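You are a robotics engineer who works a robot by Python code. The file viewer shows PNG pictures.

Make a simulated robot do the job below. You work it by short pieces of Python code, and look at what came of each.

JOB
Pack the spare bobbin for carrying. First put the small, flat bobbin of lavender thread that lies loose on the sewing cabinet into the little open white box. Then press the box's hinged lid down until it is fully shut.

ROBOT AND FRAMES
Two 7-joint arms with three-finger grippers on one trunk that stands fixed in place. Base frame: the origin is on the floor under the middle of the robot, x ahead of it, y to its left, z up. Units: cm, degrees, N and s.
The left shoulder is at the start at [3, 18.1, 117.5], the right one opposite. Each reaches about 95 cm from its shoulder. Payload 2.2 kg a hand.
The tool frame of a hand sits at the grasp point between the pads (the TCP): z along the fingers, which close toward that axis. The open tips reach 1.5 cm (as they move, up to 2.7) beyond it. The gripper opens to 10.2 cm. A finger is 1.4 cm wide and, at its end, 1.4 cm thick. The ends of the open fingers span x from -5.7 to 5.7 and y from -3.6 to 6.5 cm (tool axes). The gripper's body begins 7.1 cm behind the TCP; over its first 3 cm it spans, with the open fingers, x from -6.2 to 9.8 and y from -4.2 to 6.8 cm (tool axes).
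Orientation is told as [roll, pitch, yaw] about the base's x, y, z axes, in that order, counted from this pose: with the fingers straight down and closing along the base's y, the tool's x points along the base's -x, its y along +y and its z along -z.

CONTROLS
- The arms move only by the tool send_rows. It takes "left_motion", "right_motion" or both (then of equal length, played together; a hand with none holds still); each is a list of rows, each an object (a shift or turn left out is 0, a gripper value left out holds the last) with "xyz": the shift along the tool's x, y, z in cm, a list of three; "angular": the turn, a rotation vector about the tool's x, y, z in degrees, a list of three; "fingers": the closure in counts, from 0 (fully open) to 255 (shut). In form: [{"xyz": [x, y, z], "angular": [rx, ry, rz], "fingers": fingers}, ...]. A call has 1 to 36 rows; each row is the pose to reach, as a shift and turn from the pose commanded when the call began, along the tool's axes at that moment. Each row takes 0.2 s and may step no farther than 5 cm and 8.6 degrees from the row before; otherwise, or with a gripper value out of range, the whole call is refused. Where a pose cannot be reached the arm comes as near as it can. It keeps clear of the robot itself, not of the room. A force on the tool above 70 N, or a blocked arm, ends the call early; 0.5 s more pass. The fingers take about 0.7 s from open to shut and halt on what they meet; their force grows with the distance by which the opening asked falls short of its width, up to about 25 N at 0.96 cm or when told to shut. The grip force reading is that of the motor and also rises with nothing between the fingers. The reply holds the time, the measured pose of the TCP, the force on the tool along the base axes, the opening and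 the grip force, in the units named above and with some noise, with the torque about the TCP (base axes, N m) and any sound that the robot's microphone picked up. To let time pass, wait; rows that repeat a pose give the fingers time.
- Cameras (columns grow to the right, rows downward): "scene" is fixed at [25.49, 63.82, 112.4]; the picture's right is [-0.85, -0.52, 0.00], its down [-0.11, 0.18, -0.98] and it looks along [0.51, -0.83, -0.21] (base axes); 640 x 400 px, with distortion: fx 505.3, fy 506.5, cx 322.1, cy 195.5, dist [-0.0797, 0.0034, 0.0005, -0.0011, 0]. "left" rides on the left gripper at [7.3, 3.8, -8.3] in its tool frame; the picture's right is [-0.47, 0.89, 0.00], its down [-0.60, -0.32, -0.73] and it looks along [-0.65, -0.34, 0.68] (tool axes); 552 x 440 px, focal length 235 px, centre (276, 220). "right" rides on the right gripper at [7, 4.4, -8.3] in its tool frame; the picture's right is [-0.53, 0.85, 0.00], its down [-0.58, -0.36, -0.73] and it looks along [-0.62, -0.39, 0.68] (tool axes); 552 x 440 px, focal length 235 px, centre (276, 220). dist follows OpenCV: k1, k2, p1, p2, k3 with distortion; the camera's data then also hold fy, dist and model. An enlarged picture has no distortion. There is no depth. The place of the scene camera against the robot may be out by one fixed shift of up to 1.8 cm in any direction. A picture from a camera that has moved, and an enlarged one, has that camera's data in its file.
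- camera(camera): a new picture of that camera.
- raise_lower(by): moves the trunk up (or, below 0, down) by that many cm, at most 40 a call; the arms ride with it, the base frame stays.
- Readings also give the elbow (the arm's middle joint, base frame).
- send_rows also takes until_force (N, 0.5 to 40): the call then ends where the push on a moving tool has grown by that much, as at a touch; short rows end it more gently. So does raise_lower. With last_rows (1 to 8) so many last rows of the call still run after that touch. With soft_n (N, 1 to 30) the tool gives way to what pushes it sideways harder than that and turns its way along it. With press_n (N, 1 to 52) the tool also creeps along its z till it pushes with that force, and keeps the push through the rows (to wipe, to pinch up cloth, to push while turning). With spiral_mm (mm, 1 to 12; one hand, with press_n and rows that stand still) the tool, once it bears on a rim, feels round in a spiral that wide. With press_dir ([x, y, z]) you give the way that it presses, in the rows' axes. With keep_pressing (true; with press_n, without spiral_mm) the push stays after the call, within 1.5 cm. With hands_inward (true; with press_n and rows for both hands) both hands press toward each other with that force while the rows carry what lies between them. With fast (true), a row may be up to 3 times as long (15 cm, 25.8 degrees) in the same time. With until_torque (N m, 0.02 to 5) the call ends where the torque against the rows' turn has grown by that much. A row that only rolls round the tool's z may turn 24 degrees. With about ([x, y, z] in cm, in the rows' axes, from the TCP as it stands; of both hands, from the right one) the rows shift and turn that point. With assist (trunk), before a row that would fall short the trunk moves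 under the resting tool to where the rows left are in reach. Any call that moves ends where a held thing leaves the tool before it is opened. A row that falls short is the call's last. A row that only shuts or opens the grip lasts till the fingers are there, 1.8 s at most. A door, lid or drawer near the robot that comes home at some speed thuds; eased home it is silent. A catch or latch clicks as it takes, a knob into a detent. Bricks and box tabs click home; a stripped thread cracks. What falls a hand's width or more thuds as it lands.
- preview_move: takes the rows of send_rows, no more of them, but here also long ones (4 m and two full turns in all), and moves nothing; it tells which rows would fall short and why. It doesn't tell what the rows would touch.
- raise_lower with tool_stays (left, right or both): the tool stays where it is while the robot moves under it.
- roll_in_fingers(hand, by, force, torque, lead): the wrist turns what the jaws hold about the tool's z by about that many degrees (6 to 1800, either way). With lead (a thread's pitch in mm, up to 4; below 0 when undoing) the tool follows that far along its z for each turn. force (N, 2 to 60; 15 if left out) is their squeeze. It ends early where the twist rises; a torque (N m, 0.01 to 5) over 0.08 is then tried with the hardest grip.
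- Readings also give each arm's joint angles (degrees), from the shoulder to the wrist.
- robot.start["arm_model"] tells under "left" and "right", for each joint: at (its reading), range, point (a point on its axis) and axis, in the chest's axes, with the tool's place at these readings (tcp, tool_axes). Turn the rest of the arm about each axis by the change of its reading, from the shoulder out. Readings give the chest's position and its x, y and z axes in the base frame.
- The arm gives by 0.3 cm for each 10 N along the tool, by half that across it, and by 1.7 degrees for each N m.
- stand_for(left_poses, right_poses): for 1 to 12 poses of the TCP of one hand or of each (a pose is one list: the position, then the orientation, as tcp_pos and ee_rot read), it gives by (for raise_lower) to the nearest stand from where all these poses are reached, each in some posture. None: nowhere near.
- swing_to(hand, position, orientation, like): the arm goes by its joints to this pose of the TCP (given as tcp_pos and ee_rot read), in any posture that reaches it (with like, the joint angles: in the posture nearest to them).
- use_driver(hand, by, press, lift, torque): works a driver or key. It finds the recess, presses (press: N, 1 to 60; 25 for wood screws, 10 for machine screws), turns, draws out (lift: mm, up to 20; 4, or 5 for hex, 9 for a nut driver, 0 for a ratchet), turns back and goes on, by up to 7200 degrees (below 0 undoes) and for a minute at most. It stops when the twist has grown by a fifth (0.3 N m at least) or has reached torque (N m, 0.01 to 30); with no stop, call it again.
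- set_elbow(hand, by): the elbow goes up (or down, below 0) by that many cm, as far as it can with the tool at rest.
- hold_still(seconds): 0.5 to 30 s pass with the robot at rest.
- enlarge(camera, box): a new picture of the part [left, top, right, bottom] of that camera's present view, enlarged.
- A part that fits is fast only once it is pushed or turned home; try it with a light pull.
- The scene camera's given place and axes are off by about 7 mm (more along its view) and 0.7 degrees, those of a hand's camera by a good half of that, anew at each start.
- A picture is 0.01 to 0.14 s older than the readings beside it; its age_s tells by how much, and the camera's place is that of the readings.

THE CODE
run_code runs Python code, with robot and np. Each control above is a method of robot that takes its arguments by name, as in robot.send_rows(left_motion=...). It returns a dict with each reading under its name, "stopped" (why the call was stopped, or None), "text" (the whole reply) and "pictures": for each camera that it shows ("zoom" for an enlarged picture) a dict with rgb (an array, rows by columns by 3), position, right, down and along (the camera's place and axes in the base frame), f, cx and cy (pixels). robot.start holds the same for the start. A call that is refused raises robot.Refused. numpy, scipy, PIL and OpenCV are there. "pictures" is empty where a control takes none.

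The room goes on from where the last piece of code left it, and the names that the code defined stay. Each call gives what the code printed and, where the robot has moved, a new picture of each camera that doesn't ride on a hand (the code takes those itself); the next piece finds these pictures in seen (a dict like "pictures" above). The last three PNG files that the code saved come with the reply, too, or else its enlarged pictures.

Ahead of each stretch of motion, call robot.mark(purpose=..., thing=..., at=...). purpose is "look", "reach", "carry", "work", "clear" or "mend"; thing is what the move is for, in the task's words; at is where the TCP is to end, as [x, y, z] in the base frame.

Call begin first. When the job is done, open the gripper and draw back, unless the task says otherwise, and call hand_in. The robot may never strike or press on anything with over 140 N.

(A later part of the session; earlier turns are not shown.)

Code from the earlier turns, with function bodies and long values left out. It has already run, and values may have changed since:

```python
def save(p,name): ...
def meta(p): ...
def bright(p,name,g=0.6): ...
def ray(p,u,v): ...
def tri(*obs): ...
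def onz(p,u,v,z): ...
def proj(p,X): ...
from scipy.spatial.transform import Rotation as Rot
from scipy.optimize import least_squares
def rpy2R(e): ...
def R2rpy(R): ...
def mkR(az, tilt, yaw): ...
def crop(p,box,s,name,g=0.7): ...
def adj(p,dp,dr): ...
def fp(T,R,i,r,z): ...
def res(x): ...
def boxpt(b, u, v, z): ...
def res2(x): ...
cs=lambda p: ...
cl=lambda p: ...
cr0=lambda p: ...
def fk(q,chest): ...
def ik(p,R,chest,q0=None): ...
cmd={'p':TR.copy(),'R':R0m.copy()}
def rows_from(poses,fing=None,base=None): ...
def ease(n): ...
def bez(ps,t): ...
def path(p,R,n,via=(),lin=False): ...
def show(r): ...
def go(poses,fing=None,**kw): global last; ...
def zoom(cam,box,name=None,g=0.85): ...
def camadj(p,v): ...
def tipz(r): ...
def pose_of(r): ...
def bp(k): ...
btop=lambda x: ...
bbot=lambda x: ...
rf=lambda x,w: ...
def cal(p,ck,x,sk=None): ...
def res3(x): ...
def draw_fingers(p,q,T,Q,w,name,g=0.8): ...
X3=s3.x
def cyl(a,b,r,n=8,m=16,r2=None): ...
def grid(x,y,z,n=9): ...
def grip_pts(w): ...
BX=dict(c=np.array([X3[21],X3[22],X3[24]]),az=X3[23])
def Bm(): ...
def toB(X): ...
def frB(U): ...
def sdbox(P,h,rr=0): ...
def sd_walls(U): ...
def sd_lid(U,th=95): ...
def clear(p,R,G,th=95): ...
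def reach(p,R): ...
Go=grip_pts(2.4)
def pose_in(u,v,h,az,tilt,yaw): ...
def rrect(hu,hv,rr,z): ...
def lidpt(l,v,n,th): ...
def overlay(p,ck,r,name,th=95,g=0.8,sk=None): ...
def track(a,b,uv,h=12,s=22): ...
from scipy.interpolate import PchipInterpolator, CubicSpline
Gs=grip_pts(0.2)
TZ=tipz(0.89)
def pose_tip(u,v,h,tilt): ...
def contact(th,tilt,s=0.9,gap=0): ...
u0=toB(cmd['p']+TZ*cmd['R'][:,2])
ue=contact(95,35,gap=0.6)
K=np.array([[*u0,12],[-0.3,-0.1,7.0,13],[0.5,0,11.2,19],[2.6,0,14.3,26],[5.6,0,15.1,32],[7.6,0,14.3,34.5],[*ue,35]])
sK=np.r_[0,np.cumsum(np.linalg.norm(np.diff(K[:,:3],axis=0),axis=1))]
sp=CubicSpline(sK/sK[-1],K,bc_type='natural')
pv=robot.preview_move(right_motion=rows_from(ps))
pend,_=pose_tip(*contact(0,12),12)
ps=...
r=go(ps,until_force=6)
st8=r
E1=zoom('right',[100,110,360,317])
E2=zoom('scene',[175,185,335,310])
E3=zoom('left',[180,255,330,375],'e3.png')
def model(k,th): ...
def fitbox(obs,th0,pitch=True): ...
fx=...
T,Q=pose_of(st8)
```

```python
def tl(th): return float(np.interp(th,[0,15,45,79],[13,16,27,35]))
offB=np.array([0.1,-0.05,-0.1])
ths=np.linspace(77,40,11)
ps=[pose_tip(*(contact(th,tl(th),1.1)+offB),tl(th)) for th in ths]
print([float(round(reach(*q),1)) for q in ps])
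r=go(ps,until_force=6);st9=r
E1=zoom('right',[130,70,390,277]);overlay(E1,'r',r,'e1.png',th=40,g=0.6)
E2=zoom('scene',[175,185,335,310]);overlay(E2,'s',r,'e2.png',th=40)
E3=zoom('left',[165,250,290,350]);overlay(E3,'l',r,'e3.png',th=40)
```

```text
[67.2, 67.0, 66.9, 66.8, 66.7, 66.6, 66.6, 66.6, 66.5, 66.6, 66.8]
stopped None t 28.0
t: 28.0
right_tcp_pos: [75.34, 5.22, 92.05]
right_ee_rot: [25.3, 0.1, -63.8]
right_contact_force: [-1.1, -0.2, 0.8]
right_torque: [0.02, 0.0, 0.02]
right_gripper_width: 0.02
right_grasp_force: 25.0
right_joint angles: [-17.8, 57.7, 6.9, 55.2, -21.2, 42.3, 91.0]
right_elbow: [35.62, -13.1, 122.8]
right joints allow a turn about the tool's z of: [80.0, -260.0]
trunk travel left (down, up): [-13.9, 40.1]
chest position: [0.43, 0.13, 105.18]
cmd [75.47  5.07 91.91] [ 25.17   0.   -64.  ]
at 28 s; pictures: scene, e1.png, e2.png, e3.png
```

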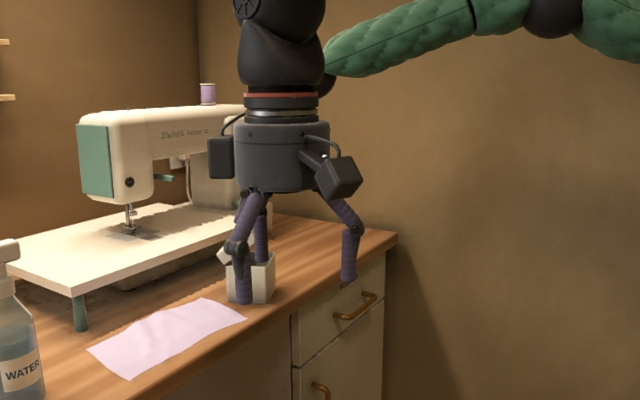

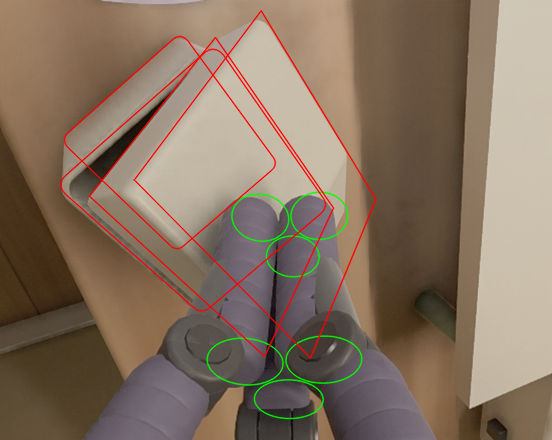

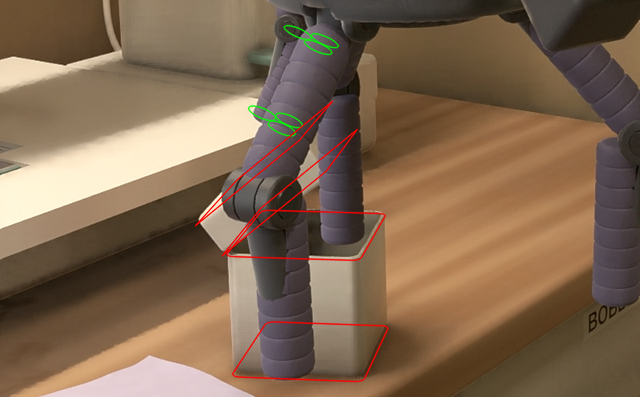

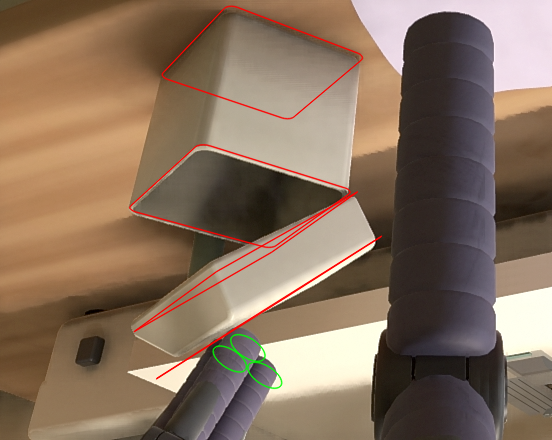

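```python
def tl(th): return float(np.interp(th,[0,6,40],[11,11,25.2]))
ths=[37,33,29,25,21,17,13.5,10.5,8,6,4.5,3,2,1,0]
ps=[pose_tip(*(contact(th,tl(th),1.1)+offB),tl(th)) for th in ths]
pl,Rl=ps[-1]
ps+=[(pl-[0,0,0.08*k],Rl) for k in range(1,7)]
print([float(round(reach(*q),1)) for q in ps],pl)
r=go(ps,until_force=14);st10=r
E1=zoom('right',[150,70,410,277]);overlay(E1,'r',r,'e1.png',th=0,g=0.6)
E2=zoom('scene',[200,230,320,305],'e2.png')
E3=zoom('left',[185,255,265,319],'e3.png')
```

```text
[67.1, 67.4, 67.8, 68.2, 68.6, 69.0, 69.4, 69.8, 70.1, 70.3, 70.2, 70.2, 70.1, 70.1, 70.0, 70.0, 70.0, 70.0, 70.0, 70.0, 70.0] [73.74  4.23 88.62]
stopped None t 32.3
t: 32.3
right_tcp_pos: [73.72, 4.33, 89.02]
right_ee_rot: [11.2, 0.0, -64.0]
right_contact_force: [-1.1, 1.9, 11.2]
right_torque: [0.03, 0.08, 0.01]
right_gripper_width: 0.02
right_grasp_force: 24.6
right_joint angles: [-17.8, 69.5, 1.1, 42.6, -19.5, 62.7, 88.4]
right_elbow: [37.81, -10.87, 117.57]
right joints allow a turn about the tool's z of: [80.0, -260.0]
trunk travel left (down, up): [-13.9, 40.1]
chest position: [0.36, 0.2, 105.25]
heard: thud
cmd [73.74  4.23 88.14] [ 11.   0. -64.]
at 32 s; pictures: scene, e1.png, e2.png, e3.png
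```

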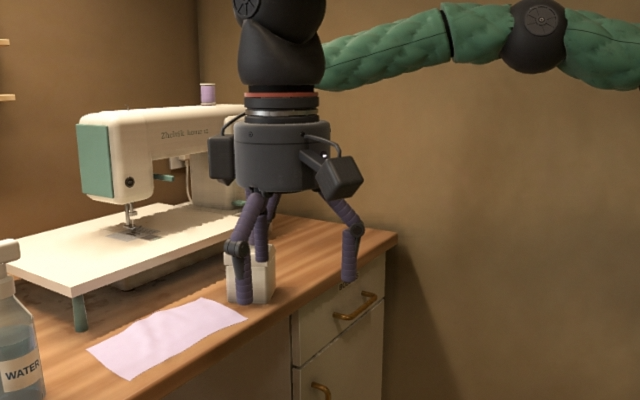

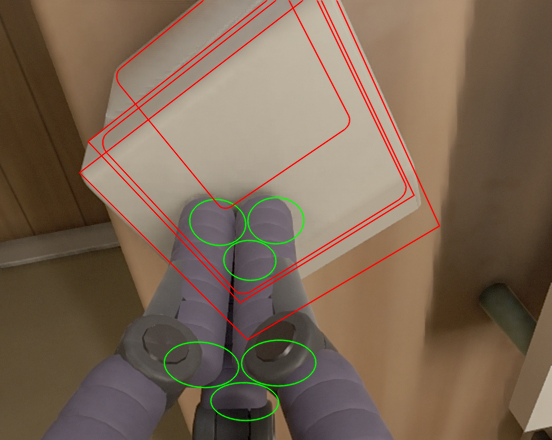

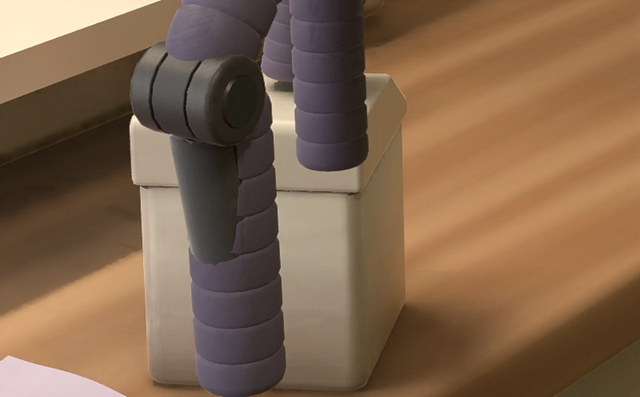

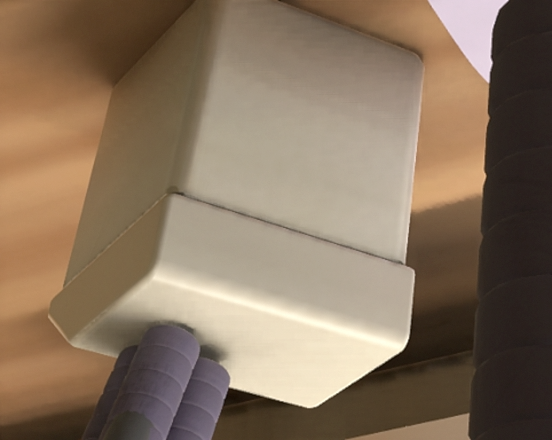

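```python
fx=fitbox([(cal(E3,'l',X3,'l1'),dict(bbl=(424,57),bfr=(112,88),Llli=(415,269),Ltli=(171,193),Ltri=(49,305),Ltlo=(156,273),Lllo=(409,342),Llro=(312,409),Ltro=(72,345))),
 (cal(E2,'s',X3),dict(bfr=(406,305),bfl=(362,391),bbl=(149,381),Llli=(133,184),Ltli=(359,193),Lllo=(130,118)))],0,pitch=False)
crop(E3,(30,150,440,420),3,'k1.png',0.8)
crop(E2,(110,60,430,260),3,'k2.png',0.7)
H1=zoom('right',[170,30,370,210],'k3.png',0.7)
```

```text
fit [75.45  4.85 28.62 -0.47  0.   -0.09] res 13.14445774277118
at 32 s; pictures: k1.png, k2.png, k3.png
```

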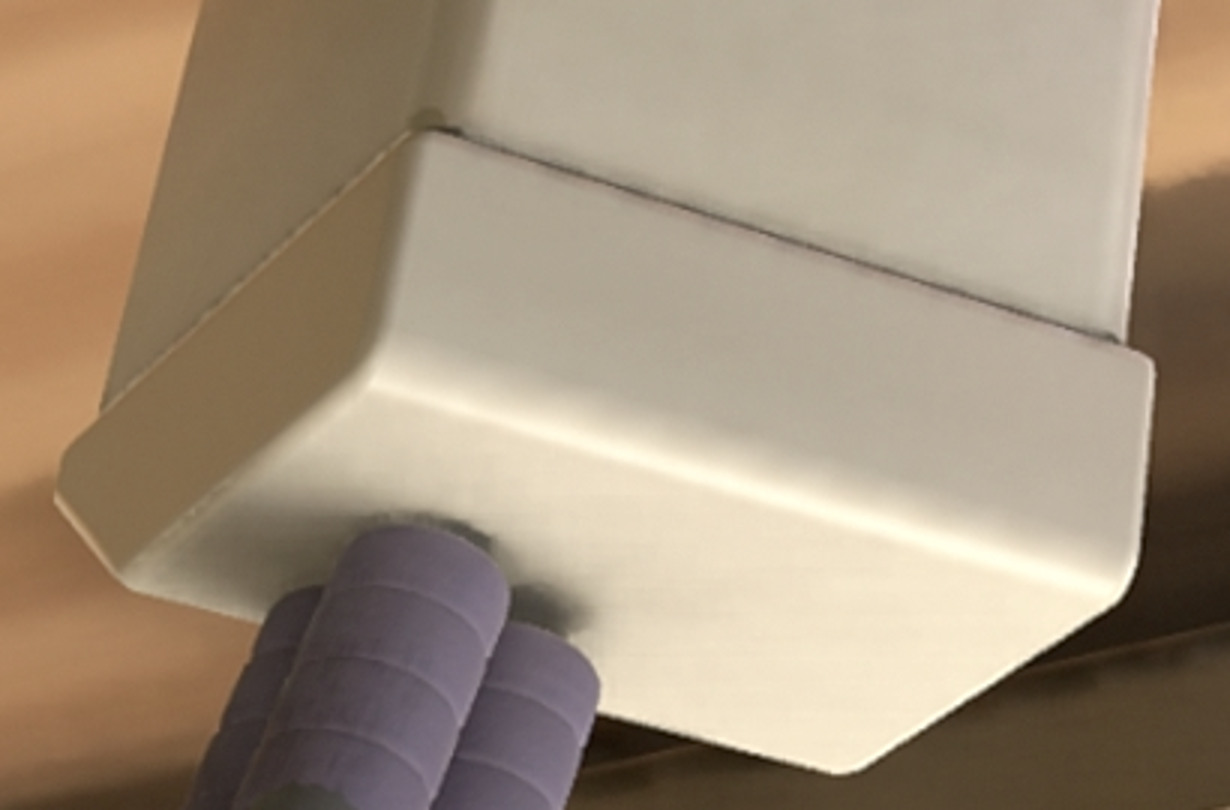

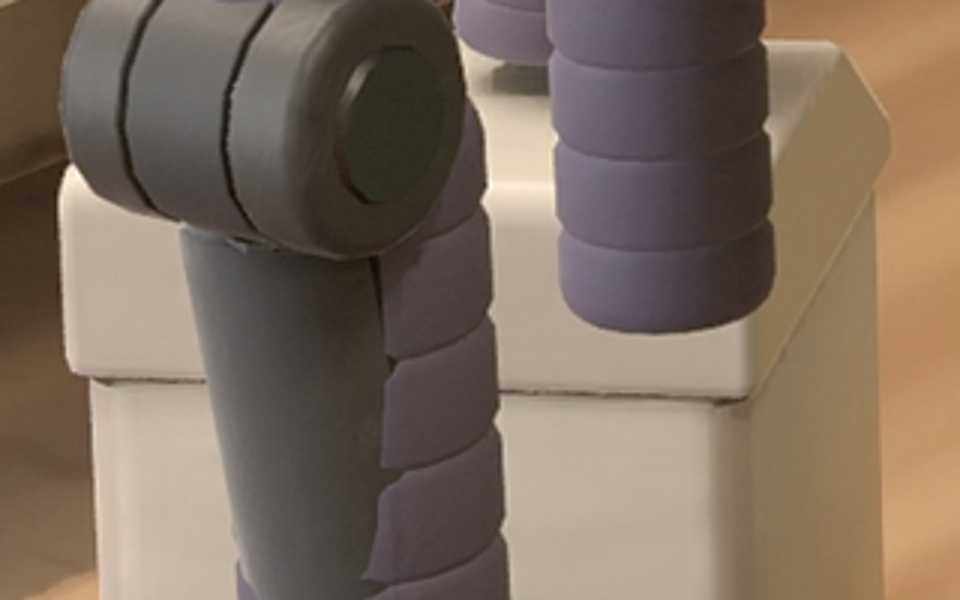

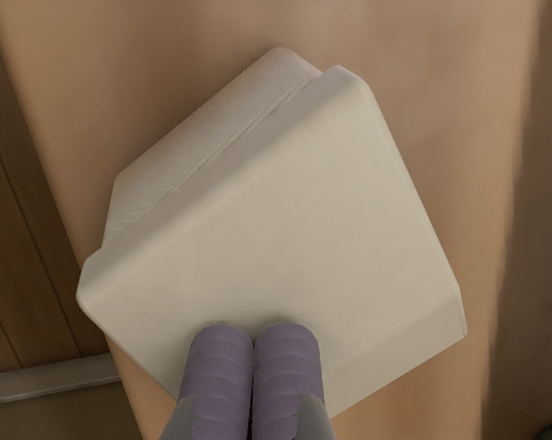

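```python
pout=np.array([65.,-2.,100.])
robot.mark(purpose='clear',thing="the box's hinged lid",at=[float(v) for v in pout])
r=go(path(cmd['p']+[-0.2,-0.05,3.0],cmd['R'],5))
J2=zoom('scene',[200,230,320,305],'j2.png')
J3=zoom('left',[185,255,265,319],'j3.png')
crop(J3,(30,150,440,420),3,'k1.png',0.8)
for uv in ((171,193),(52,310),(412,268),(312,402),(421,57)):print(uv,track(E3,J3,uv,h=14,s=12))
```

```text
stopped None t 33.9
t: 33.9
right_tcp_pos: [73.4, 4.21, 91.22]
right_ee_rot: [10.8, 0.1, -63.9]
right_contact_force: [-0.3, 0.7, 0.5]
right_torque: [0.01, 0.01, 0.01]
right_gripper_width: 0.02
right_grasp_force: 25.2
right_joint angles: [-18.5, 68.2, 0.5, 42.6, -19.3, 65.1, 88.2]
right_elbow: [37.45, -10.97, 118.89]
right joints allow a turn about the tool's z of: [80.0, -260.0]
trunk travel left (down, up): [-13.9, 40.1]
chest position: [0.4, -0.03, 105.23]
cmd [73.54  4.18 91.14] [ 11.   0. -64.]
(171, 193) ((np.int64(166), np.int64(192)), np.float32(0.9794844))
(52, 310) ((np.int64(47), np.int64(310)), np.float32(0.983978))
(412, 268) ((np.int64(408), np.int64(267)), np.float32(0.9913693))
(312, 402) ((np.int64(308), np.int64(402)), np.float32(0.996331))
(421, 57) ((np.int64(417), np.int64(56)), np.float32(0.9848736))
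at 34 s; pictures: scene, j2.png, j3.png, k1.png
```

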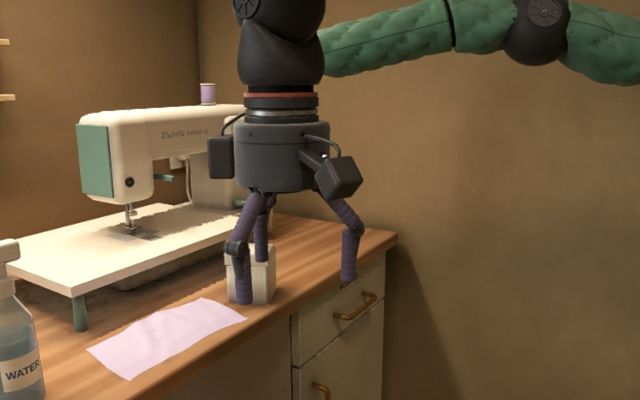

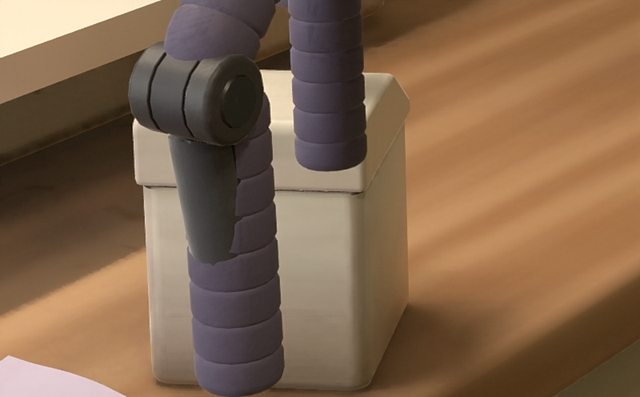

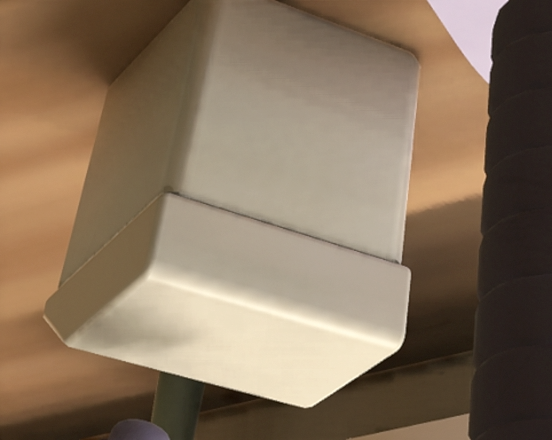

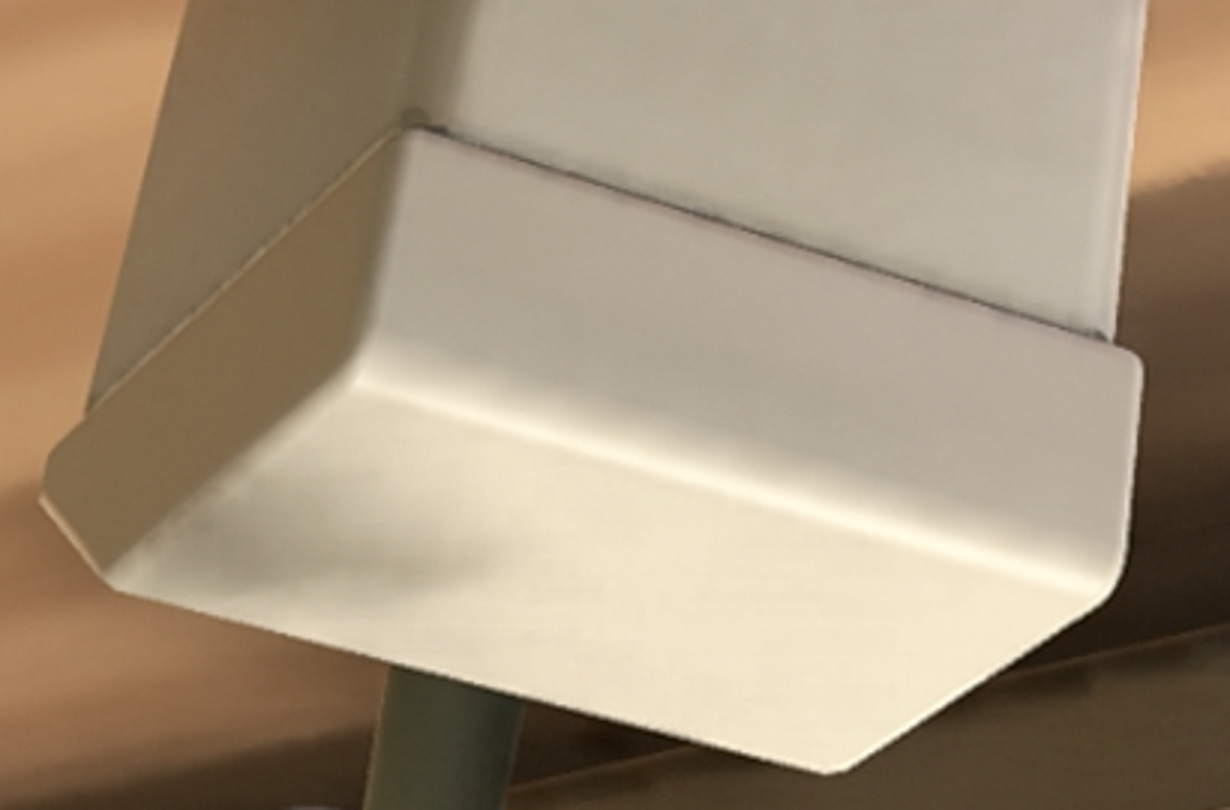

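```python
q=cal(J3,'l',X3,'l1');n=Bm()[:,1];Es=[]
for uv in ((176.7,192.7),(396.7,261.7)):
    o,d=ray(q,*uv);Es.append(toB(o+d*((frB([0,3.6,0])-o)@n)/(d@n)))
lid_ang=np.degrees(np.arctan2(Es[0][2]-Es[1][2],Es[1][0]-Es[0][0]));print(Es,'lid angle',lid_ang)
if abs(lid_ang)<1.2:
    r=go(path(pout,cmd['R'],10,via=[cmd['p']+[-1,-0.5,5]]),fing=np.clip(255-np.arange(10)*40,0,255))
    zoom('left',[150,235,300,355],'m1.png');zoom('scene',[0,70,420,400],'m2.png')
    bright(robot.camera(camera='right')['pictures']['right'],'m3.png',0.7)
```

```text
[array([-3.23,  3.6 ,  6.38]), array([2.69, 3.6 , 6.4 ])] lid angle -0.14596602587790197
stopped None t 36.3
t: 36.3
right_tcp_pos: [64.91, -1.87, 100.09]
right_ee_rot: [11.1, 0.0, -64.0]
right_contact_force: [-0.8, 0.3, -0.2]
right_torque: [0.02, -0.01, 0.01]
right_gripper_width: 9.98
right_grasp_force: 0.0
right_joint angles: [-18.6, 39.7, 7.9, 70.0, -20.4, 58.9, 90.8]
right_elbow: [29.65, -18.11, 131.07]
right joints allow a turn about the tool's z of: [80.0, -260.0]
trunk travel left (down, up): [-13.9, 40.1]
chest position: [0.36, -0.06, 105.23]
cmd [ 65.  -2. 100.] [ 11.   0. -64.]
at 36 s; pictures: scene, m1.png, m2.png, m3.png
```

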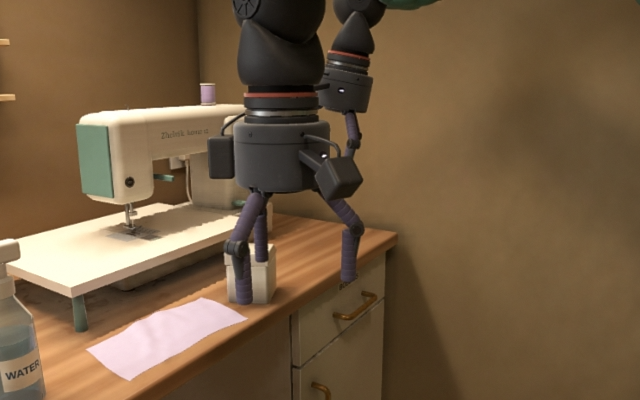

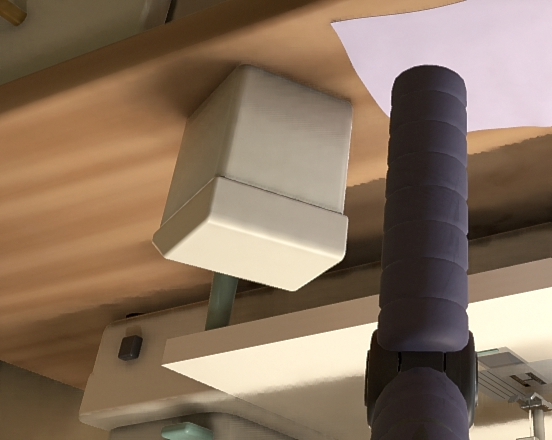

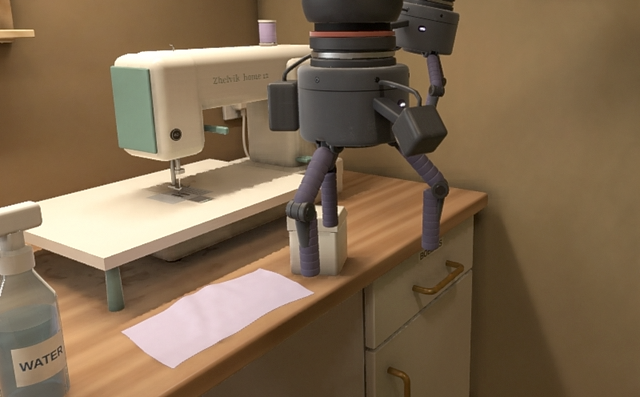

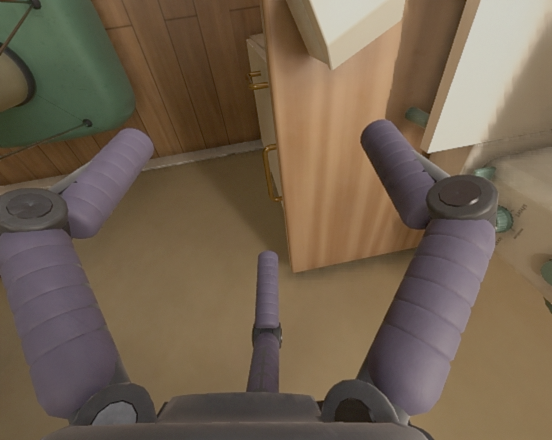

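Request:
hand_in()

```text
Handed in.
```

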